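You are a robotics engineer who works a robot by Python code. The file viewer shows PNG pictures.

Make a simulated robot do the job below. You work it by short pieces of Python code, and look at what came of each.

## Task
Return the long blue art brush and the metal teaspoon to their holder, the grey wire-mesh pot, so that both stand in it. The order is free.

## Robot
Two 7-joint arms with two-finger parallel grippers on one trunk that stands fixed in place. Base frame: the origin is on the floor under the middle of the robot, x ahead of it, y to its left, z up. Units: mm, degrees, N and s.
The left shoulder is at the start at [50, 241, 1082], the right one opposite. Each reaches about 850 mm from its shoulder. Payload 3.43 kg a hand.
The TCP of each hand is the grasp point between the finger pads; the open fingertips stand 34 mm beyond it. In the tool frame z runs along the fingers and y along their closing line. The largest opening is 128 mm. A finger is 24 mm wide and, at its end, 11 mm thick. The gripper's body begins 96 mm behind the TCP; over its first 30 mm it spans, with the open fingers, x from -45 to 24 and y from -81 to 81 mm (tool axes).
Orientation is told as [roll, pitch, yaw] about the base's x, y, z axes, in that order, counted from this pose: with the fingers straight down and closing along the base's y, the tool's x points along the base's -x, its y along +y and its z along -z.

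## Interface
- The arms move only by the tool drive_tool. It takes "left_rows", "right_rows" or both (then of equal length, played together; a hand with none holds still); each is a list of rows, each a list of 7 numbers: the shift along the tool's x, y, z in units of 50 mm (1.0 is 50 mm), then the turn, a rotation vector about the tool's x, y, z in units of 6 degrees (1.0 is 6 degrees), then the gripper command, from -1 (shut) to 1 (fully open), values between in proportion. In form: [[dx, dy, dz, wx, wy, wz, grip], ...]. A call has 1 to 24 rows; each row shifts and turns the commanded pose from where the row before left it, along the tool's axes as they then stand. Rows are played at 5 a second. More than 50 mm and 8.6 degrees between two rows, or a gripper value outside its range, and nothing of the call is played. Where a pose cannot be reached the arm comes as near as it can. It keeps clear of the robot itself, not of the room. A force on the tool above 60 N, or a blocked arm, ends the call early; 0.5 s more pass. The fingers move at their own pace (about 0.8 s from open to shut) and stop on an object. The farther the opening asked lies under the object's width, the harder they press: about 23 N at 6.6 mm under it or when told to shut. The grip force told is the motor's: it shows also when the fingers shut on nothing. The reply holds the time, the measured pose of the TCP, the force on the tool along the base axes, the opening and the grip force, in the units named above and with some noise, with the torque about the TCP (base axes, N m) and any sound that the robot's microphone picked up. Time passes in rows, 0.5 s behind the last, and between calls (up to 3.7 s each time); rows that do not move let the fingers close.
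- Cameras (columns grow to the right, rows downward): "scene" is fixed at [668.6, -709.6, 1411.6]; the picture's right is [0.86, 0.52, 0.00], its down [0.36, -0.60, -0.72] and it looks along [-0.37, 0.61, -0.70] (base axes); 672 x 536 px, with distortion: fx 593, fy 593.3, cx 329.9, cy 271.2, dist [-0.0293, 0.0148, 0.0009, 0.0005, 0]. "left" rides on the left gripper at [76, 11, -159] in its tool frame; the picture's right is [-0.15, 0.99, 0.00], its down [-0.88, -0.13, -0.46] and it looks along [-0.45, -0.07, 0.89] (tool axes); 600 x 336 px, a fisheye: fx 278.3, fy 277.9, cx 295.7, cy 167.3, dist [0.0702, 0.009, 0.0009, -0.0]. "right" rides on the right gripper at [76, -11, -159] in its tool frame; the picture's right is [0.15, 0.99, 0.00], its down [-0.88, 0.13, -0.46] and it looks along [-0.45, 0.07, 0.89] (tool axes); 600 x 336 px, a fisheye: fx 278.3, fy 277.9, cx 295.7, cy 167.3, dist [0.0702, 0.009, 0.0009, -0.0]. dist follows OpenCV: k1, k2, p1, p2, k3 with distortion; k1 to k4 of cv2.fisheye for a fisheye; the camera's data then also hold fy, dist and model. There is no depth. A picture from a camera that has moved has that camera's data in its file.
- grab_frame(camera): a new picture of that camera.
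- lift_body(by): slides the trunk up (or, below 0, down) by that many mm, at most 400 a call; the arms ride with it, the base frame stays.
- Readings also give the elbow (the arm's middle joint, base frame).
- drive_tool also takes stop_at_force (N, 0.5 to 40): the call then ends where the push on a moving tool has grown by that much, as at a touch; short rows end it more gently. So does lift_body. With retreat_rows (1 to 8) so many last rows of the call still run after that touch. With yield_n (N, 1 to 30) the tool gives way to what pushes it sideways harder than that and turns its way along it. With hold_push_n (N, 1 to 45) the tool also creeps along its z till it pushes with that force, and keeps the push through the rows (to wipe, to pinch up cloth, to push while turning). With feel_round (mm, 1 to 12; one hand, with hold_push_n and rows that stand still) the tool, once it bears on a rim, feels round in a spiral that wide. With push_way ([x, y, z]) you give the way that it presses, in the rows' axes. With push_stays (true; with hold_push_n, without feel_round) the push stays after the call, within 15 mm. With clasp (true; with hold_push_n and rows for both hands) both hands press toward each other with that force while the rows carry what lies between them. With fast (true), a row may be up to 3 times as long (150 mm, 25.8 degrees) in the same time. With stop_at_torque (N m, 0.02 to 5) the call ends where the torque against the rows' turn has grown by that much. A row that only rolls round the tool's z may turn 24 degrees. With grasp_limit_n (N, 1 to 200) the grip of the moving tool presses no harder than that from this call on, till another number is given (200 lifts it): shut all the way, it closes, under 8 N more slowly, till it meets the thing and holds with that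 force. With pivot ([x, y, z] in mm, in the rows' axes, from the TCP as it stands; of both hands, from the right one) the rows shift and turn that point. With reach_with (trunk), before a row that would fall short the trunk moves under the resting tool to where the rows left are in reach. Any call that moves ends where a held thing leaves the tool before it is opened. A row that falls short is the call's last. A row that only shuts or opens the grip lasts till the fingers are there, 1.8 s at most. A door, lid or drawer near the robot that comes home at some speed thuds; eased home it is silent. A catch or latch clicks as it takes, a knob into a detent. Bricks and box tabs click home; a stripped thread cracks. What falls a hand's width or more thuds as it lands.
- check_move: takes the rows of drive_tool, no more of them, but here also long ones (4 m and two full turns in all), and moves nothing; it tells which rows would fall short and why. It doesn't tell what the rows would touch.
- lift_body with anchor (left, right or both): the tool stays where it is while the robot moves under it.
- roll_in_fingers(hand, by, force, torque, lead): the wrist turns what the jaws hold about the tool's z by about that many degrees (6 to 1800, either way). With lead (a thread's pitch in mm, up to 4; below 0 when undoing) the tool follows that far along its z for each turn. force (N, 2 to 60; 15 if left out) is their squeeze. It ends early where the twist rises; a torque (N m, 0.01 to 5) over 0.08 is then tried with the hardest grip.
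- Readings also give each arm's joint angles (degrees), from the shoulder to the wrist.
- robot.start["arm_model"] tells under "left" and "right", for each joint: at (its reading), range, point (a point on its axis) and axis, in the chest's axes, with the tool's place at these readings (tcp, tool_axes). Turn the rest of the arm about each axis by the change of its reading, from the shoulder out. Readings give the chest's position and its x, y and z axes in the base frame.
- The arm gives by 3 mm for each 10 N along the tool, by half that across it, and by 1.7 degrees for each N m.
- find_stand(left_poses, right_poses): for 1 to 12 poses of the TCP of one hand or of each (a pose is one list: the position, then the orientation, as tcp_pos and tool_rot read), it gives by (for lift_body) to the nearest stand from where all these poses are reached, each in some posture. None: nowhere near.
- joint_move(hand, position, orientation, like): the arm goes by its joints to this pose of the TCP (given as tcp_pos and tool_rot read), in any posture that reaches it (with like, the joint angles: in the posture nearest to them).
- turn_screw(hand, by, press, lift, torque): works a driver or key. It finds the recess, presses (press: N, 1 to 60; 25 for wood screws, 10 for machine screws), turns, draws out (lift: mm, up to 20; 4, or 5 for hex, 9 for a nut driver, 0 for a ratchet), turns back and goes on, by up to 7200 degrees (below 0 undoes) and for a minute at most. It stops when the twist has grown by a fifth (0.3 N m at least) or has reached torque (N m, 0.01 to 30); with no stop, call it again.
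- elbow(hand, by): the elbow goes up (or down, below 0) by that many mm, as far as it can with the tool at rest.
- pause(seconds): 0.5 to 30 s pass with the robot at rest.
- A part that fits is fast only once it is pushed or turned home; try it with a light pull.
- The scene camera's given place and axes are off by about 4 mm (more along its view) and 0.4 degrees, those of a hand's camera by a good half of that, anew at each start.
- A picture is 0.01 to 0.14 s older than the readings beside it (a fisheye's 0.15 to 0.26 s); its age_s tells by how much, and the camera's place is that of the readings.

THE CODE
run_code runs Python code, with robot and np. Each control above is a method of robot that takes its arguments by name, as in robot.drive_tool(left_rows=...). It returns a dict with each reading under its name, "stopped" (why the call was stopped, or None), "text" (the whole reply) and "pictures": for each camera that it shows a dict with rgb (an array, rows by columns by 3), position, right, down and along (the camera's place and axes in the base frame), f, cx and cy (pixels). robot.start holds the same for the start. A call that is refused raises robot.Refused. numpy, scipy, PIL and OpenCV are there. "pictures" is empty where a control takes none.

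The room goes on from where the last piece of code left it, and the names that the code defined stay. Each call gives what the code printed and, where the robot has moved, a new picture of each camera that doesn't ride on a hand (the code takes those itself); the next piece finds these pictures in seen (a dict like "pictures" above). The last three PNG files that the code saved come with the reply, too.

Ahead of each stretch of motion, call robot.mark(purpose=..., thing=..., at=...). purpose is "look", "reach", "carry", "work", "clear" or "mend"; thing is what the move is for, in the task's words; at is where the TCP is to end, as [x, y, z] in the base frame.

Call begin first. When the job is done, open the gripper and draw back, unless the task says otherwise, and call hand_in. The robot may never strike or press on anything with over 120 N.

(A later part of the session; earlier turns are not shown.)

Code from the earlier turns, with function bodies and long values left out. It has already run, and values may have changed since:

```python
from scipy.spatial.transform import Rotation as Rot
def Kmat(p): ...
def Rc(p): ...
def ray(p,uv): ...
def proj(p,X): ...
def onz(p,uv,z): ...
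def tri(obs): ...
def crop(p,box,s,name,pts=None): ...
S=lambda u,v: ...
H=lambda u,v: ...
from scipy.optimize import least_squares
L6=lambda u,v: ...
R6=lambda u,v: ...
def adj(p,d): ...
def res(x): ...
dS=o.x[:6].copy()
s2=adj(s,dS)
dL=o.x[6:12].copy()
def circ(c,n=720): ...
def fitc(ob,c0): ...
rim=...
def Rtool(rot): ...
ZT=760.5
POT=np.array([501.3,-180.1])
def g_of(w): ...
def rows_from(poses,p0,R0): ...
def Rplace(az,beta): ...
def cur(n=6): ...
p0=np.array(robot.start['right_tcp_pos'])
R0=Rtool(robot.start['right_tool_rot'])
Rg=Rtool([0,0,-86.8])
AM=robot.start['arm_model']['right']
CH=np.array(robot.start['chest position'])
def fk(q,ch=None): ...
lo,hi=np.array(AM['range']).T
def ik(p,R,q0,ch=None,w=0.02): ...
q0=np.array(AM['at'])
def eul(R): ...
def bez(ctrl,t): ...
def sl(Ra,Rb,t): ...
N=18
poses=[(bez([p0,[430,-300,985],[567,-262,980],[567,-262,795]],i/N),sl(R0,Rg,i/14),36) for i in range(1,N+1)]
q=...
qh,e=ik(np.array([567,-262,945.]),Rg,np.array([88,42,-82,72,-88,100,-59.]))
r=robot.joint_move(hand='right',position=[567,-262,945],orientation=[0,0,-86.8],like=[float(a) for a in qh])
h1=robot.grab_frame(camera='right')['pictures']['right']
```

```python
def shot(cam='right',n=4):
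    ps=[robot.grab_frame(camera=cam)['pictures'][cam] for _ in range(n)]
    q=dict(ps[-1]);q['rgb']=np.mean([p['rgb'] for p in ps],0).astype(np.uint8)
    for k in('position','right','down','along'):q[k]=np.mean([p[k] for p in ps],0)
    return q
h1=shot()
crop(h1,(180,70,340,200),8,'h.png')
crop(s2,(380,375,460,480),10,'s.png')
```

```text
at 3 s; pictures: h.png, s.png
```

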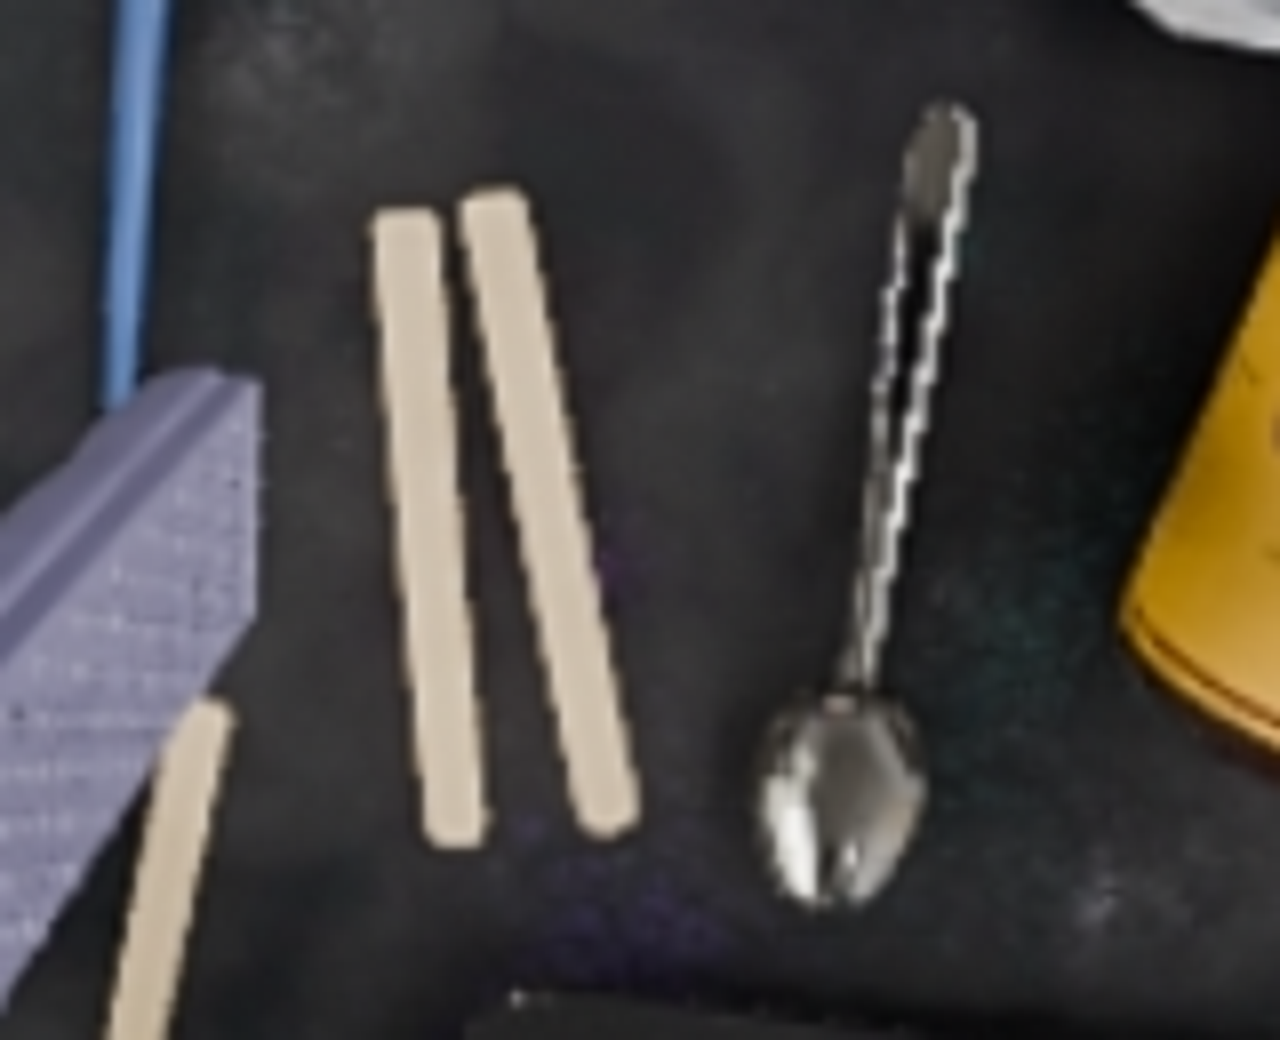

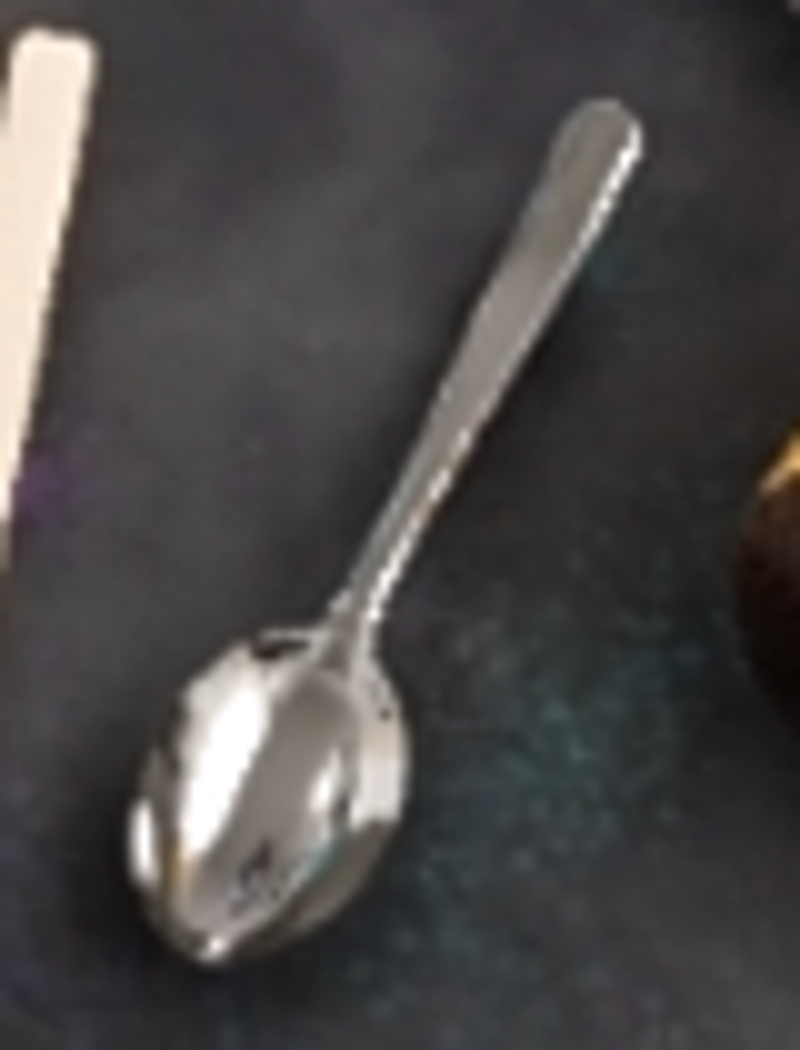

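```python
def Z(box,k): return lambda u,v:(box[0]+(u+.5)/k-.5,box[1]+(v+.5)/k-.5)
A=Z((180,70),8);B=Z((380,375),10)
for n,a,b in[('end',A(948,102),B(610,98)),('tip',A(826,910),B(203,965)),('neck',A(858,690),B(346,640)),('st2b',A(492,188),B(55,30)),('st2',A(610,838),S(364,1024)),('st1',A(456,850),S(272,1005)),('st1b',A(405,208),S(380,705))]:
    print(n,*tri([(h1,a),(s2,b)]))
for a,b in[((903,165),(975,172)),((889,260),(953,268)),((872,400),(928,407)),((858,600),(895,604)),((758,785),(928,805))]:
    x,y=onz(h1,A(*a),766),onz(h1,A(*b),766);print((x+y)/2,np.linalg.norm(x-y))
# profile: scene rays on the vertical plane of the spoon
e_,t_=tri([(h1,A(948,102)),(s2,B(610,98))])[0],tri([(h1,A(826,910)),(s2,B(203,965))])[0]
nrm=np.cross(e_-t_,[0,0,1]);
for b in[(595,150),(555,225),(505,320),(455,420),(400,530),(355,620)]:
    o_,d_=ray(s2,B(*b));print(o_+d_*((e_-o_)@nrm)/(d_@nrm))
print(np.degrees(np.arctan2(*(e_-t_)[1::-1])))
for a in[(143,10),(132,200),(121,390)]:print(onz(h1,A(*a),765))
```

```text
end [ 564.9 -243.   762.5] [0.0, 0.0]
tip [ 573.2 -383.3  768.7] [0.3, 0.3]
neck [ 570.3 -338.8  772.5] [0.2, 0.2]
st2b [ 497.4 -270.3  761.6] [0.2, 0.2]
st2 [ 533.7 -380.4  762.7] [0.4, 0.4]
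st1 [ 506.9 -388.8  762.3] [0.5, 0.5]
st1b [ 484.4 -275.7  762.6] [0.0, 0.0]
[ 565.5 -252.8  766. ] 11.064851109048881
[ 565.9 -268.2  766. ] 10.01007991796665
[ 567.3 -291.2  766. ] 8.963962529258403
[ 570.4 -325.4  766. ] 6.135585825492062
[ 571.8 -361.8  766. ] 29.441133625481847
[ 565.  -245.   753.2]
[ 566.  -262.1  758.5]
[ 567.2 -282.4  764.2]
[ 568.3 -301.2  767.6]
[ 569.5 -321.   771.1]
[ 570.4 -336.6  773.8]
93.4015257698213
[ 439.2 -250.7  765. ]
[ 440.4 -281.3  765. ]
[ 441.  -313.5  765. ]
at 3 s; pictures: none, as the robot has not moved
```

```python
def ease(t): return t*t*(3-2*t)
def brief(r):
    print({k:r[k] for k in r if k in('stopped','clock','right_tcp_pos','right_tool_rot','right_force','right_ft_torque','right_width','right_finger_force','right_joint angles','chest position')})
    ex=[k for k in r if k not in robot.start]
    if ex:print({k:r[k] for k in ex})
def pose(r): return np.array(r['right_tcp_pos']),Rtool(r['right_tool_rot'])
pc,Rcur=pose(r)
Rg=Rtool([0,0,-86.6]);G=np.array([566,-262,799.])
N=11
poses=[(pc+(G-pc)*ease(i/N),sl(Rcur,Rg,i/N),32) for i in range(1,N+1)]
rows=rows_from(poses,pc,Rcur)
print(robot.check_move(right_rows=rows)['text'])
robot.mark(purpose='reach',thing='metal teaspoon',at=[566,-262,795])
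r=robot.drive_tool(right_rows=rows);brief(r)
h2=shot();crop(h2,(150,0,450,260),4,'h.png')
```

```text
every row is in reach
{'stopped': None, 'clock': 5.8, 'right_tcp_pos': [566.2, -261.9, 799.8], 'right_tool_rot': [0.2, -0.1, -86.5], 'right_force': [0.2, 0.4, 0.0], 'right_ft_torque': [0.01, 0.0, -0.05], 'right_width': 32.1, 'right_finger_force': 0.1, 'right_joint angles': [82.7, 37.5, -86.3, 71.7, -95.5, 87.3, -59.3], 'chest position': [-0.2, -0.4, 1081.6]}
{"right joints allow a turn about the tool's z of": [230.0, -110.0]}
at 6 s; pictures: scene, h.png
```

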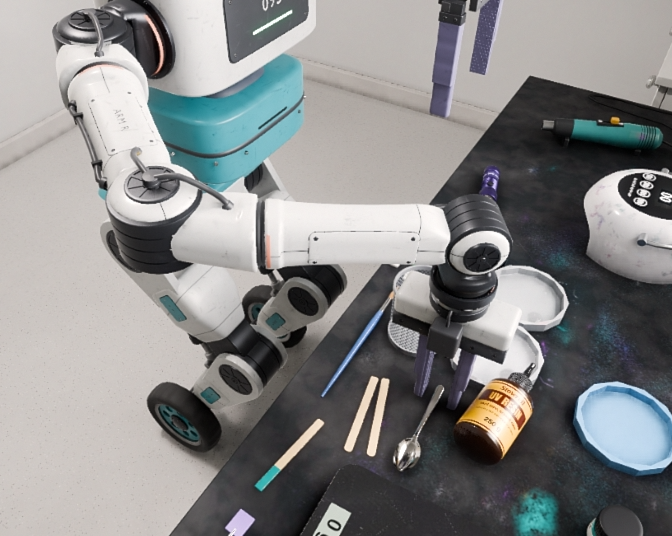

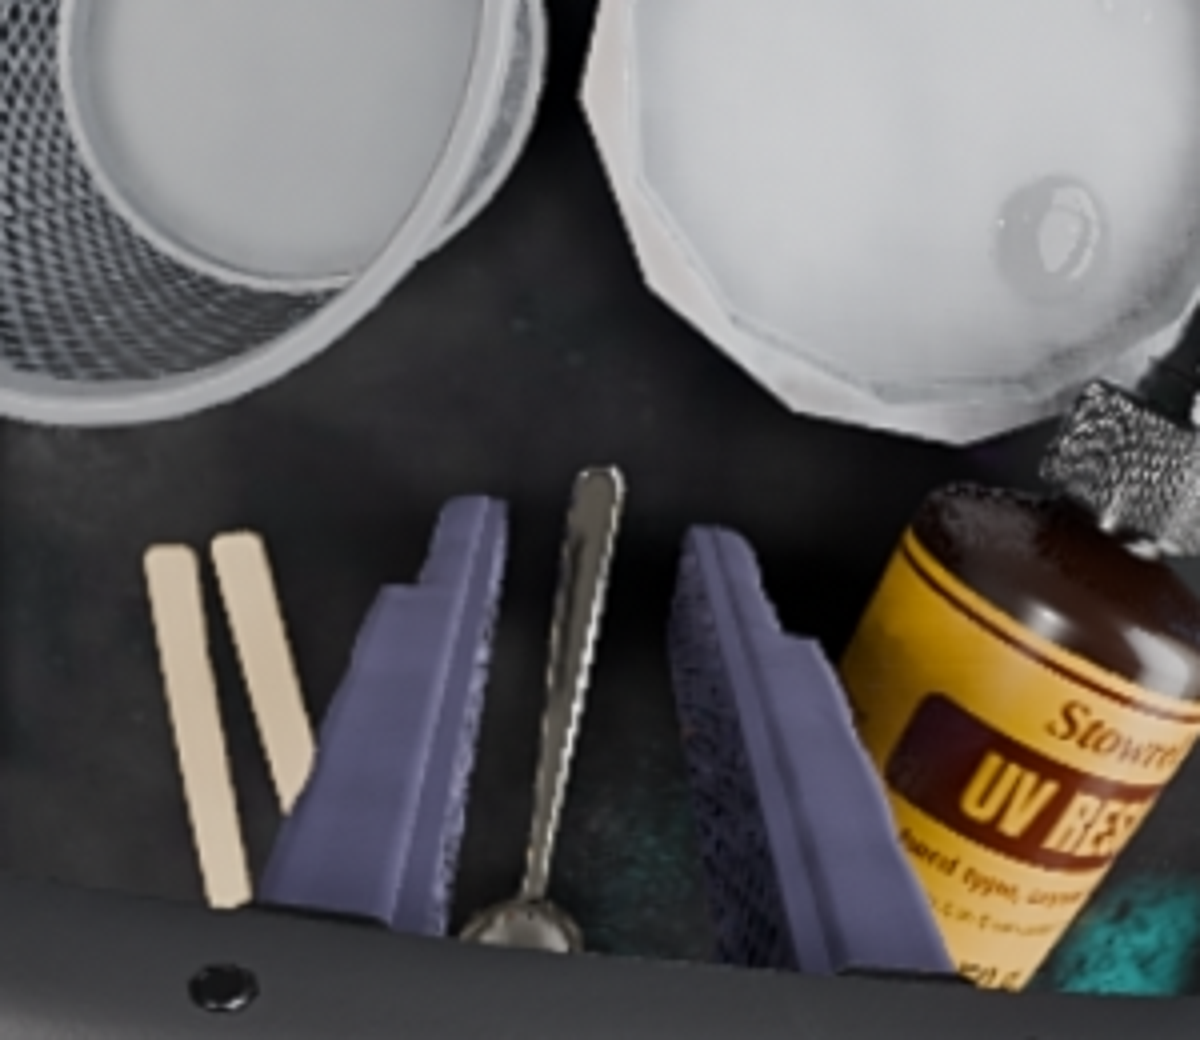

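```python
g=g_of(32)
r=robot.drive_tool(right_rows=[[0,0,d/50,0,0,0,g] for d in[2,1.5,1.2,1,1,1,1,1,1]],stop_at_force=3);print(r['text'])
```

```text
clock: 7.5
left_tcp_pos: [441.3, 15.1, 1062.6]
left_tool_rot: [0.0, 0.0, 0.1]
left_force: [-0.1, -0.7, -0.1]
left_ft_torque: [-0.01, -0.02, 0.04]
left_width: 127.9
left_finger_force: 0.2
left_joint angles: [114.4, 11.0, -83.4, 77.7, -68.2, 105.4, -108.9]
left_elbow: [330.2, 279.1, 1211.8]
right_tcp_pos: [565.5, -262.4, 794.7]
right_tool_rot: [0.2, -0.1, -86.5]
right_force: [0.2, 0.6, 0.3]
right_ft_torque: [0.02, 0.03, -0.02]
right_width: 32.1
right_finger_force: 0.0
right_joint angles: [82.2, 37.3, -86.4, 71.6, -95.7, 86.8, -59.2]
right_elbow: [308.2, -414.2, 1048.1]
right joints allow a turn about the tool's z of: [230.0, -110.0]
trunk travel left (down, up): [-253.0, 148.0]
chest position: [-0.2, -0.4, 1081.6]
chest axes: [[1.0, 0.0, 0.0], [0.0, 1.0, 0.0], [0.0, 0.0, 1.0]]
stopped in row 6 (right hand): the force on the tool changed by as much as was asked; the commanded pose now lies on the row's line, as far along as the tool got
at 8 s; pictures: scene
```

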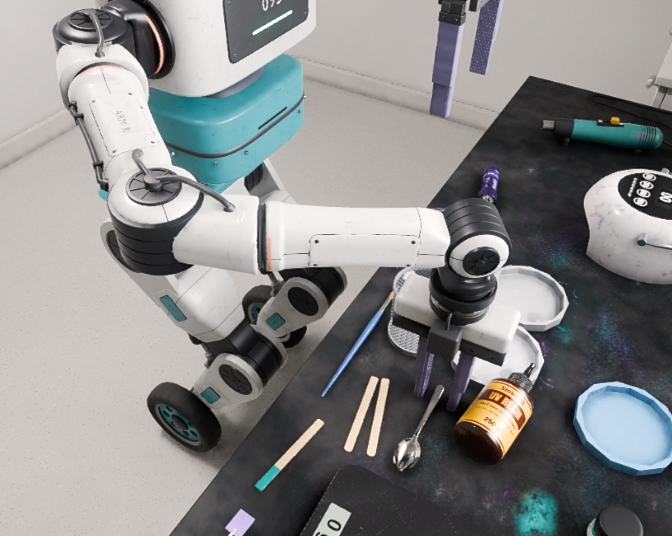

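```python
r=robot.drive_tool(right_rows=[[0,0,0,0,0,0,-1]]);brief(r)
h3=shot();crop(h3,(150,0,450,260),4,'h.png')
```

```text
{'stopped': None, 'clock': 8.3, 'right_tcp_pos': [565.9, -262.9, 793.4], 'right_tool_rot': [0.2, -0.1, -86.5], 'right_force': [-1.0, 0.0, -0.1], 'right_ft_torque': [-0.01, 0.02, -0.03], 'right_width': 8.6, 'right_finger_force': 22.5, 'right_joint angles': [82.2, 37.3, -86.4, 71.5, -95.7, 86.8, -59.3], 'chest position': [-0.2, -0.4, 1081.6]}
{'left_mean force': [0.28, 0.14, -0.18], 'right_mean force': [-0.21, 0.2, 0.32], "right joints allow a turn about the tool's z of": [230.0, -110.0]}
at 8 s; pictures: scene, h.png
```

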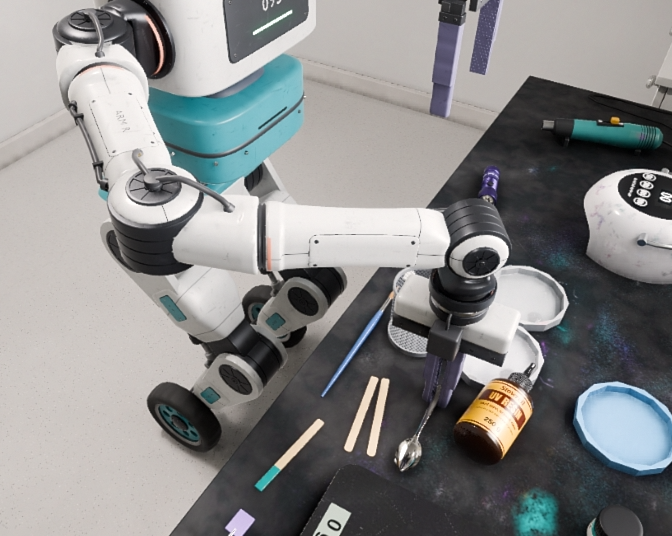

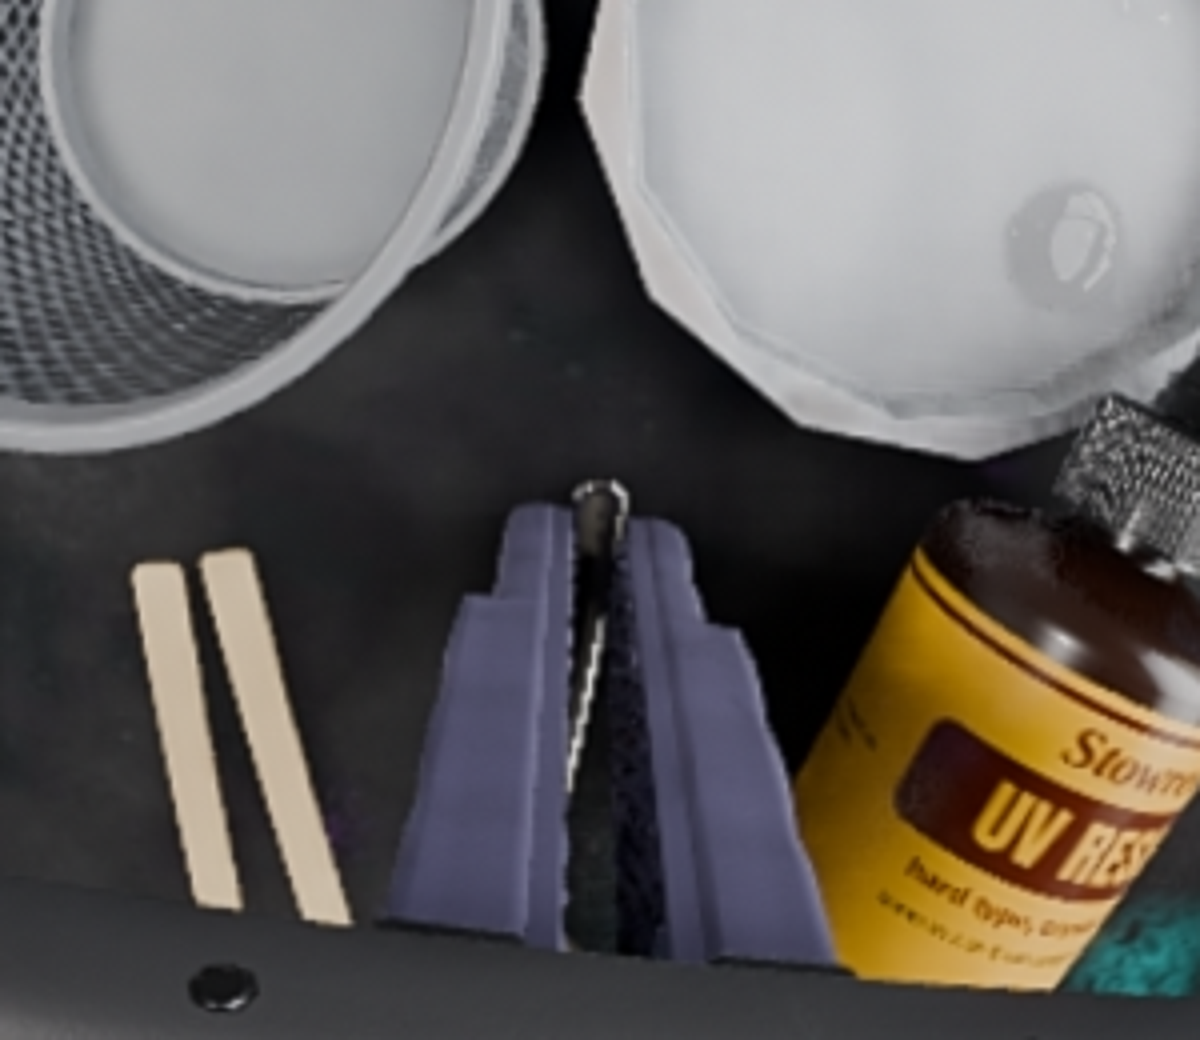

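```python
ZT=760.2
pc=np.array([566,-262,794.2]);Rcur=Rg
sp_tip=np.array([-121,0,25.4]);sp_end=np.array([19.5,0,31.6])
Rp=Rplace(70,18)
tipF=np.r_[POT+[5,-5],ZT+3]
Th=np.r_[tipF[:2],882]-Rp@sp_tip
def potdist(X):
    rad=np.hypot(X[:,0]-POT[0],X[:,1]-POT[1]);return np.hypot(np.abs(rad-40.2),np.maximum(X[:,2]-857.5,0))-2.5
def fingerpts(w):
    return np.array([[x,sg*(w/2+y),z] for sg in(-1,1) for z in np.arange(34,-96,-3.) for x in(-12,-6,0,6,12) for y in((0,5,11) if z>0 else (0,8,16))])
bodypts=np.array([[x,y,z] for x in np.linspace(-45,24,8) for y in np.linspace(-81,81,20) for z in(-96,-126,-160)])
N=20
poses=[]
for i in range(1,N+1):
    t=i/N;p=bez([pc,pc+[0,0,130],[545,-240,Th[2]+12],Th],ease(t));R=sl(Rcur,Rp,ease(np.clip((t-.15)/.85,0,1)));poses.append((p,R,0))
    sp=p+np.linspace(sp_tip,sp_end,30)@R.T
    print(i,p,sp[0],round(potdist(sp).min()),round(potdist(p+fingerpts(9)@R.T).min()))
rows=rows_from(poses,pc,Rcur);a=np.array(rows);print(np.linalg.norm(a[:,:3],axis=1).max()*50,np.linalg.norm(a[:,3:6],axis=1).max()*6)
print(robot.check_move(right_rows=rows)['text'])
```

```text
1 [ 566. -262.  797.] [ 573.2 -382.8  771.6] 46 41
2 [ 566.  -261.9  805. ] [ 573.1 -382.7  779.6] 46 41
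3 [ 565.8 -261.8  817.5] [ 572.9 -382.5  792.1] 46 40
4 [ 565.3 -261.3  833.5] [ 572.1 -381.7  806.6] 45 40
5 [ 564.5 -260.3  852.2] [ 570.2 -379.8  821. ] 43 38
6 [ 563.1 -258.7  872.5] [ 567.3 -376.4  834.9] 41 36
7 [ 561.2 -256.2  893.7] [ 563.4 -371.   847.7] 38 32
8 [ 558.5 -252.8  914.7] [ 558.7 -363.2  859.1] 44 36
9 [ 555.2 -248.3  934.6] [ 553.3 -352.8  868.6] 59 50
10 [ 551.2 -242.6  952.8] [ 547.4 -339.6  876.2] 72 62
11 [ 546.7 -235.8  968.6] [ 541.3 -323.7  881.9] 78 74
12 [ 541.7 -227.9  981.6] [ 535.2 -305.6  885.7] 76 87
13 [ 536.4 -219.3  991.6] [ 529.3 -285.9  887.7] 68 99
14 [ 531.  -210.2  998.7] [ 523.8 -265.4  888.4] 54 108
15 [ 525.9 -201.  1003.1] [ 518.9 -245.1  887.9] 38 115
16 [ 521.1 -192.2 1005.3] [ 514.6 -226.2  886.6] 28 119
17 [ 516.9 -184.4 1006. ] [ 511.1 -209.6  885.1] 27 121
18 [ 513.7 -178.2 1005.7] [ 508.5 -196.6  883.5] 32 122
19 [ 511.6 -174.1 1005.2] [ 506.9 -188.1  882.4] 37 123
20 [ 510.8 -172.7 1004.9] [ 506.3 -185.1  882. ] 39 123
21.42814216338099 6.628993963961849
every row is in reach
at 8 s; pictures: scene
```

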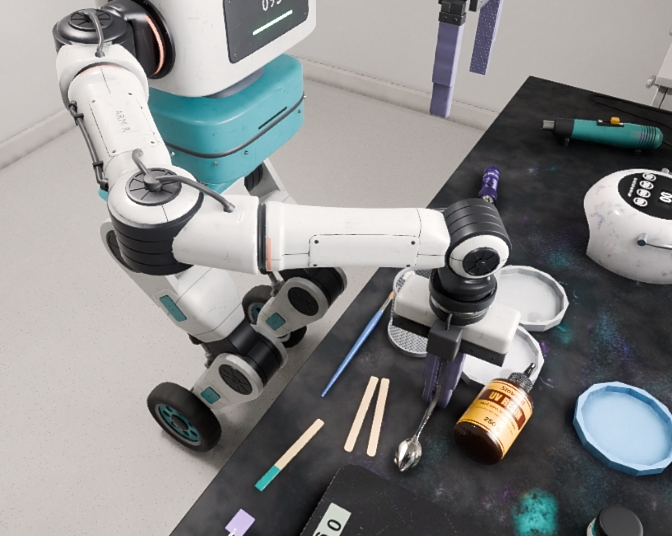

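```python
TF=tipF-Rp@sp_tip
robot.mark(purpose='carry',thing='metal teaspoon',at=[float(a) for a in TF])
r=robot.drive_tool(right_rows=rows);brief(r)
p_,R_=pose(r)
h4=shot();sc=adj(shot('scene'),dS)
pp=[p_+R_@sp_tip,p_+R_@sp_end]
crop(h4,(0,0,600,336),2,'h.png',np.r_[proj(h4,pp),proj(h4,circ(rim,20))])
crop(sc,(300,100,560,380),4,'s.png',np.r_[proj(sc,pp),proj(sc,circ(rim,20))])
```

```text
{'stopped': None, 'clock': 12.8, 'right_tcp_pos': [510.4, -171.4, 1005.0], 'right_tool_rot': [1.0, 72.1, -109.3], 'right_force': [0.2, 0.7, -0.4], 'right_ft_torque': [-0.01, -0.01, -0.01], 'right_width': 8.6, 'right_finger_force': 22.9, 'right_joint angles': [62.0, 68.3, -56.2, 104.0, -44.5, 46.2, -56.8], 'chest position': [-0.2, -0.4, 1081.2]}
{"right joints allow a turn about the tool's z of": [270.0, -130.0]}
at 13 s; pictures: scene, h.png, s.png
```

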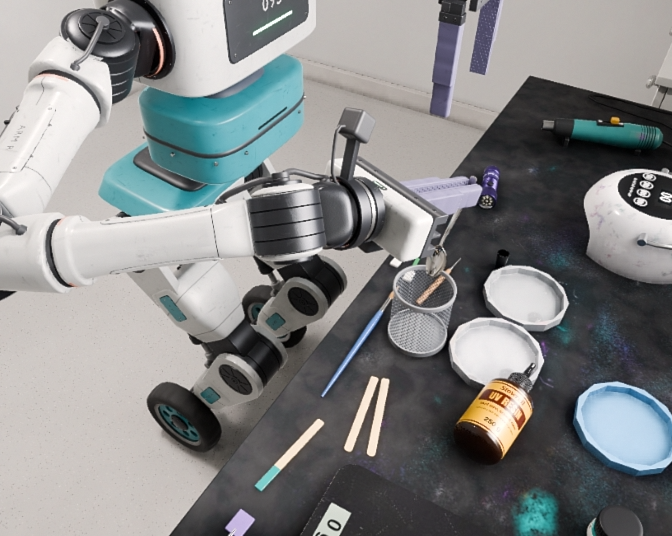

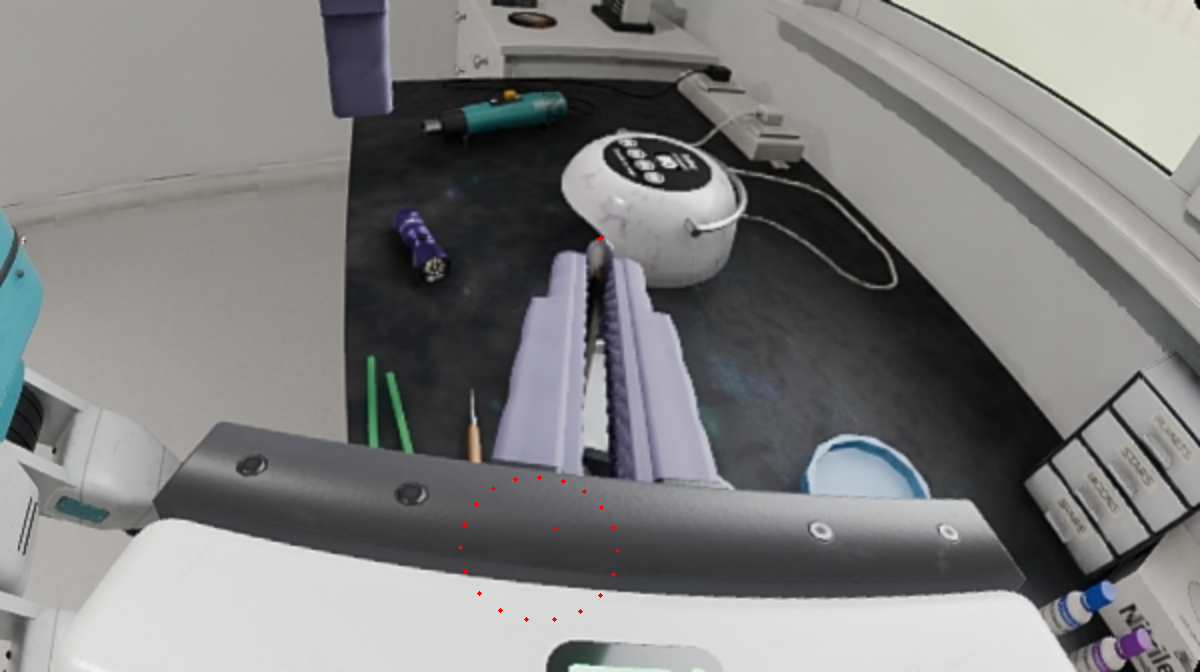

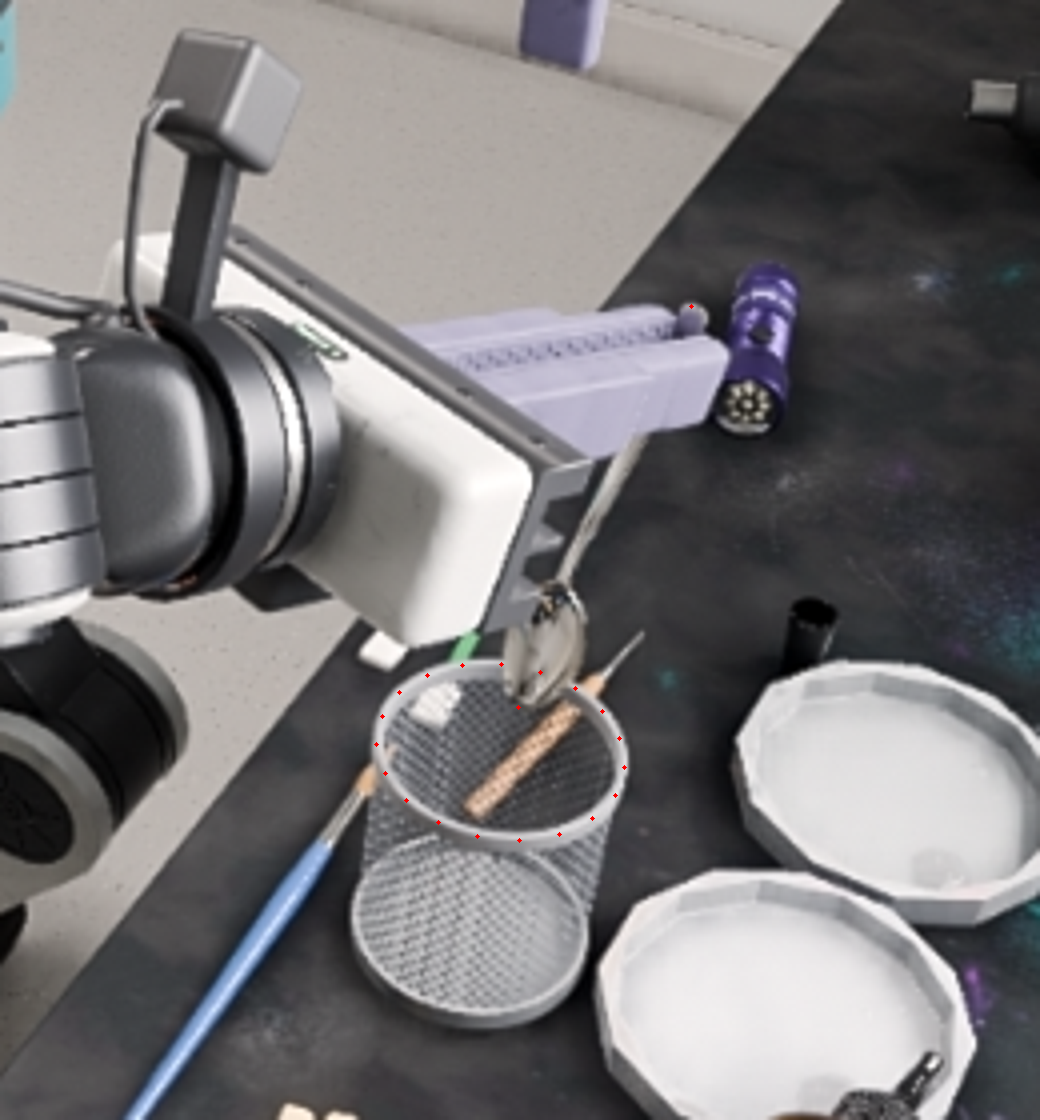

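```python
tipF=np.r_[POT+[4,-9],762.5];TF=tipF-Rp@sp_tip
T1=TF+[0,0,8]
print(potdist(TF+fingerpts(9)@Rp.T).min(),potdist(TF+fingerpts(22)@Rp.T).min(),potdist(TF+np.linspace(sp_tip,sp_end,60)@Rp.T).min())
N=10
poses=[(Th+(T1-Th)*ease(i/N),Rp,0) for i in range(1,N+1)]
rows=rows_from(poses,Th,Rp)
r=robot.drive_tool(right_rows=rows);brief(r)
if r['stopped'] is None:
    rows=rows_from([(T1+[0,0,-d],Rp,0) for d in(2,3.5,5,6,7,8)],T1,Rp)
    r=robot.drive_tool(right_rows=rows,stop_at_force=1.5);brief(r)
p_,R_=pose(r)
h4=shot();sc=adj(shot('scene'),dS);lc=adj(shot('left'),dL)
pp=[p_+R_@sp_tip,p_+R_@sp_end];print(pp)
crop(h4,(150,60,450,280),4,'h.png',np.r_[proj(h4,pp),proj(h4,circ(rim,20))])
crop(sc,(340,200,520,380),6,'s.png',np.r_[proj(sc,pp),proj(sc,circ(rim,20))])
crop(lc,(100,80,260,210),6,'l.png',np.r_[proj(lc,pp),proj(lc,circ(rim,20))])
```

```text
3.6127786177647794 3.6109895188294434 7.755393889650019
{'stopped': None, 'clock': 15.1, 'right_tcp_pos': [509.6, -175.2, 892.3], 'right_tool_rot': [0.8, 72.2, -109.4], 'right_force': [-0.4, -0.9, -1.0], 'right_ft_torque': [0.0, -0.01, -0.02], 'right_width': 8.6, 'right_finger_force': 23.3, 'right_joint angles': [46.4, 65.3, -55.8, 99.4, -40.6, 42.0, -75.2], 'chest position': [-0.2, -0.4, 1081.2]}
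{"right joints allow a turn about the tool's z of": [300.0, -110.0]}
{'stopped': "stopped in row 6 (right hand): the force on the tool changed by as much as was asked; the commanded pose now lies on the row's line, as far along as the tool got", 'clock': 16.9, 'right_tcp_pos': [510.2, -175.7, 885.3], 'right_tool_rot': [0.9, 72.1, -109.3], 'right_force': [-0.1, 0.5, -0.2], 'right_ft_torque': [-0.01, 0.0, -0.02], 'right_width': 8.6, 'right_finger_force': 23.3, 'right_joint angles': [45.6, 65.0, -55.7, 99.0, -40.5, 41.9, -76.2], 'chest position': [-0.2, -0.4, 1081.2]}
{"right joints allow a turn about the tool's z of": [300.0, -110.0], 'stopped in row 6 (right hand)': "the force on the tool changed by as much as was asked; the commanded pose now lies on the row's line, as far along as the tool got"}
[array([ 506.3, -188.1,  762.4]), array([ 522.6, -141.8,  894.1])]
at 17 s; pictures: scene, h.png, s.png, l.png
```

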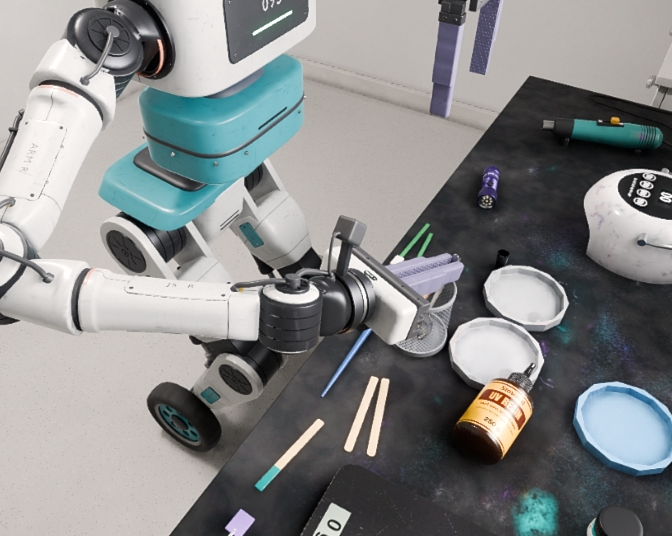

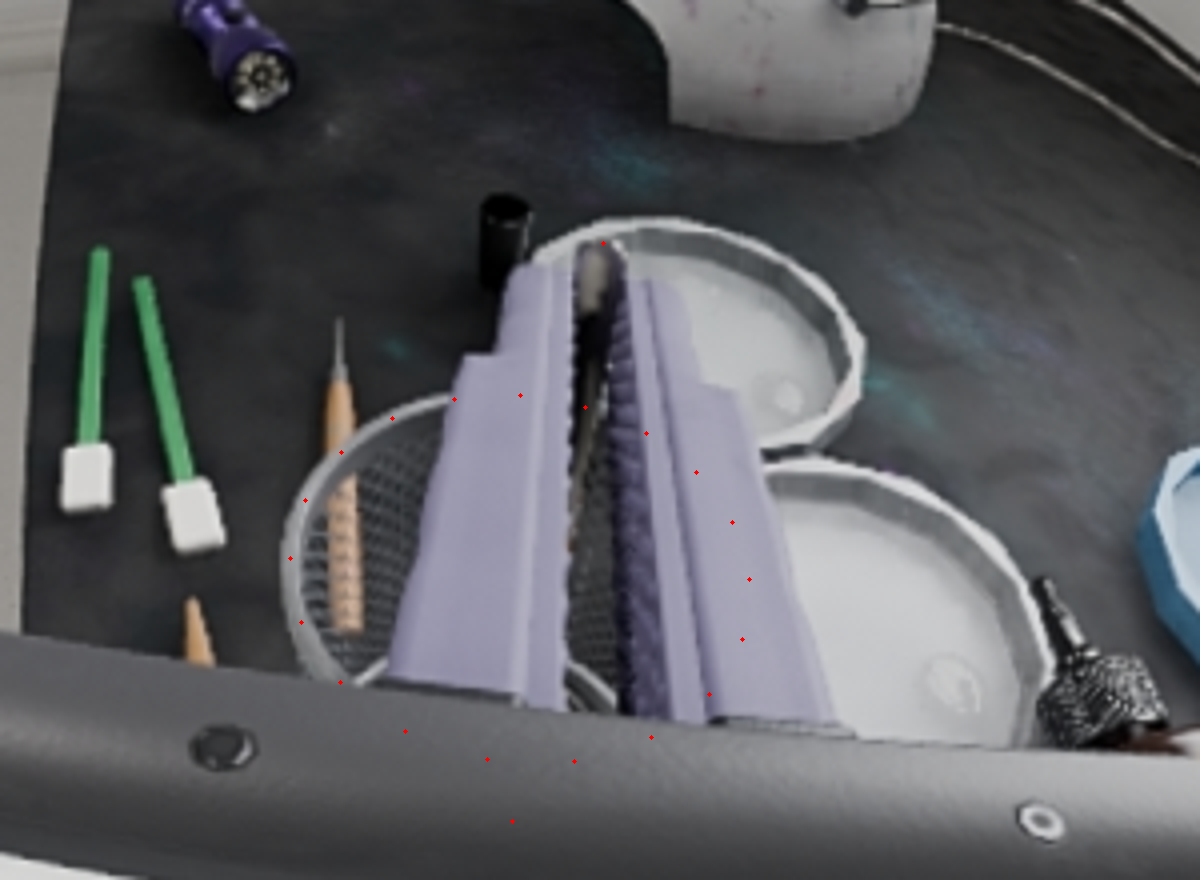

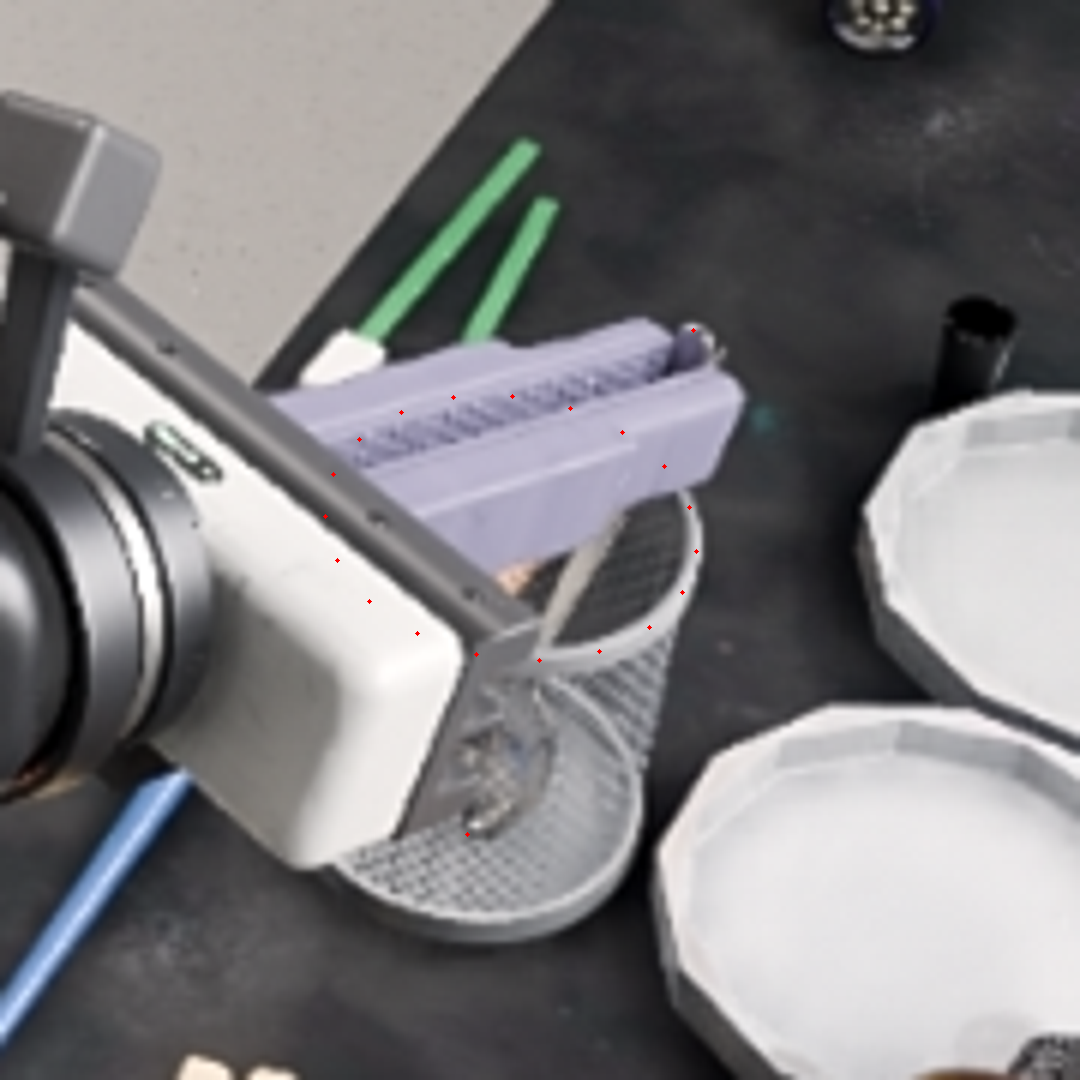

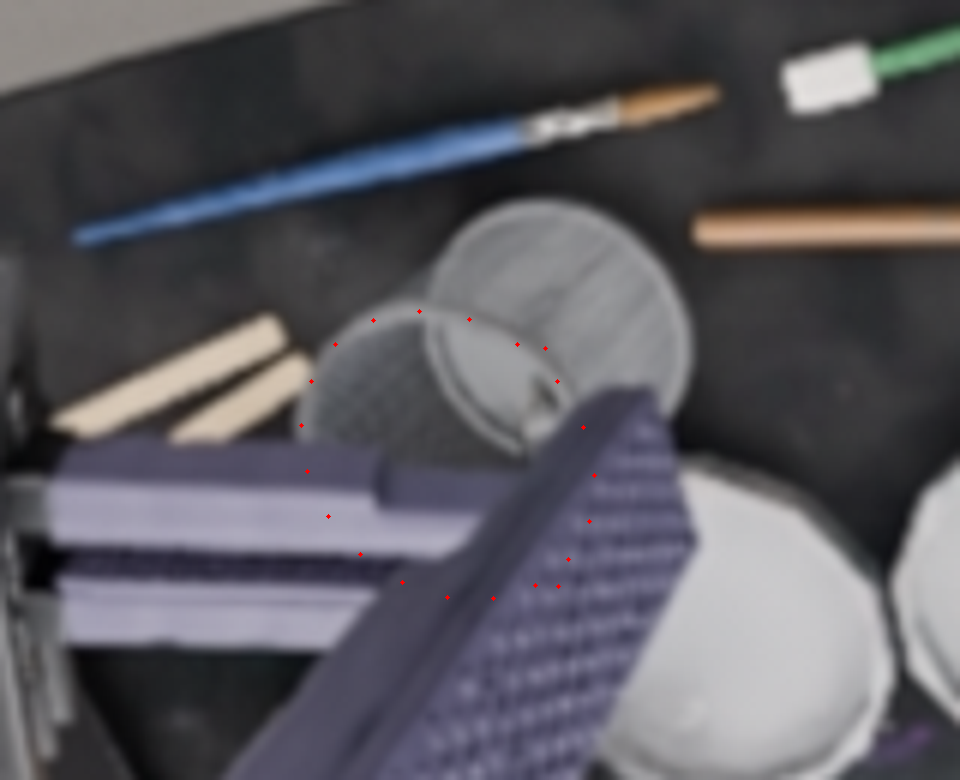

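```python
robot.mark(purpose='clear',thing='metal teaspoon',at=[float(a) for a in TF])
r=robot.drive_tool(right_rows=[[0,0,0,0,0,0,g_of(22)]]);brief(r)
h4=shot();sc=adj(shot('scene'),dS)
crop(h4,(150,60,450,280),4,'h.png')
crop(sc,(340,200,520,380),6,'s.png')
pc=np.array([510,-175.6,885.2]);Rcur=pose(r)[1]
Rb=Rtool([0,0,-89.2]);Hb=np.array([437,-233,815.])
N=22;poses=[]
for i in range(1,N+1):
    t=i/N;p=bez([pc,pc+[-20,-60,50],[430,-262,930],[433,-245,870],Hb],ease(t));R=sl(Rcur,Rb,ease(np.clip((t-.05)/.8,0,1)));poses.append((p,R,22))
    print(i,p,p+R@[0,0,34],round(potdist(p+fingerpts(22)@R.T).min()),round(potdist(p+bodypts@R.T).min()))
rows=rows_from(poses,pc,Rcur);a=np.array(rows);print(np.linalg.norm(a[:,:3],axis=1).max()*50,np.linalg.norm(a[:,3:6],axis=1).max()*6)
print(robot.check_move(right_rows=rows)['text'])
```

```text
{'stopped': None, 'clock': 17.6, 'right_tcp_pos': [510.2, -175.7, 885.3], 'right_tool_rot': [0.9, 72.1, -109.3], 'right_force': [0.0, 0.5, 0.1], 'right_ft_torque': [0.0, -0.01, 0.01], 'right_width': 22.3, 'right_finger_force': 0.0, 'right_joint angles': [45.6, 65.0, -55.7, 99.0, -40.5, 41.9, -76.2], 'chest position': [-0.2, -0.4, 1081.2]}
{'left_mean force': [-0.42, 0.08, 0.14], 'right_mean force': [0.05, -0.01, -0.32], "right joints allow a turn about the tool's z of": [300.0, -110.0]}
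1 [ 509.5 -177.   886.4] [ 520.7 -146.7  875.9] 5 59
2 [ 508.  -181.1  889.7] [ 519.1 -150.8  878.9] 8 64
3 [ 505.4 -187.2  894.5] [ 516.2 -157.2  882.7] 12 74
4 [ 501.5 -195.   900.1] [ 511.8 -165.4  886.8] 19 86
5 [ 496.2 -203.6  905.8] [ 505.9 -174.9  890.4] 25 101
6 [ 489.7 -212.5  910.8] [ 498.6 -184.9  893. ] 26 116
7 [ 482.2 -221.1  914.3] [ 490.2 -195.1  894. ] 23 131
8 [ 474.1 -228.9  915.9] [ 481.1 -204.8  893. ] 24 143
9 [ 465.9 -235.5  915.2] [ 471.9 -213.7  889.8] 24 152
10 [ 458.1 -240.5  912. ] [ 463.  -221.4  884.3] 25 155
11 [ 451.2 -243.9  906.3] [ 455.1 -227.7  876.7] 23 153
12 [ 445.5 -245.8  898.4] [ 448.5 -232.5  867.2] 18 146
13 [ 441.1 -246.1  888.7] [ 443.3 -235.9  856.4] 16 135
14 [ 438.1 -245.4  877.8] [ 439.6 -238.   844.7] 19 121
15 [ 436.4 -243.7  866.3] [ 437.3 -238.9  832.6] 21 107
16 [ 435.6 -241.6  854.8] [ 436.1 -239.   820.9] 20 93
17 [ 435.5 -239.4  843.9] [ 435.7 -238.3  809.9] 18 81
18 [ 435.8 -237.3  834.2] [ 435.8 -237.1  800.2] 17 70
19 [ 436.2 -235.5  826.2] [ 436.2 -235.5  792.2] 15 62
20 [ 436.6 -234.1  820.1] [ 436.6 -234.1  786.1] 14 56
21 [ 436.9 -233.3  816.3] [ 436.9 -233.3  782.3] 13 52
22 [ 437. -233.  815.] [ 437. -233.  781.] 12 51
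12.103678879214378 6.341295901657636
every row is in reach
at 18 s; pictures: scene, h.png, s.png
```

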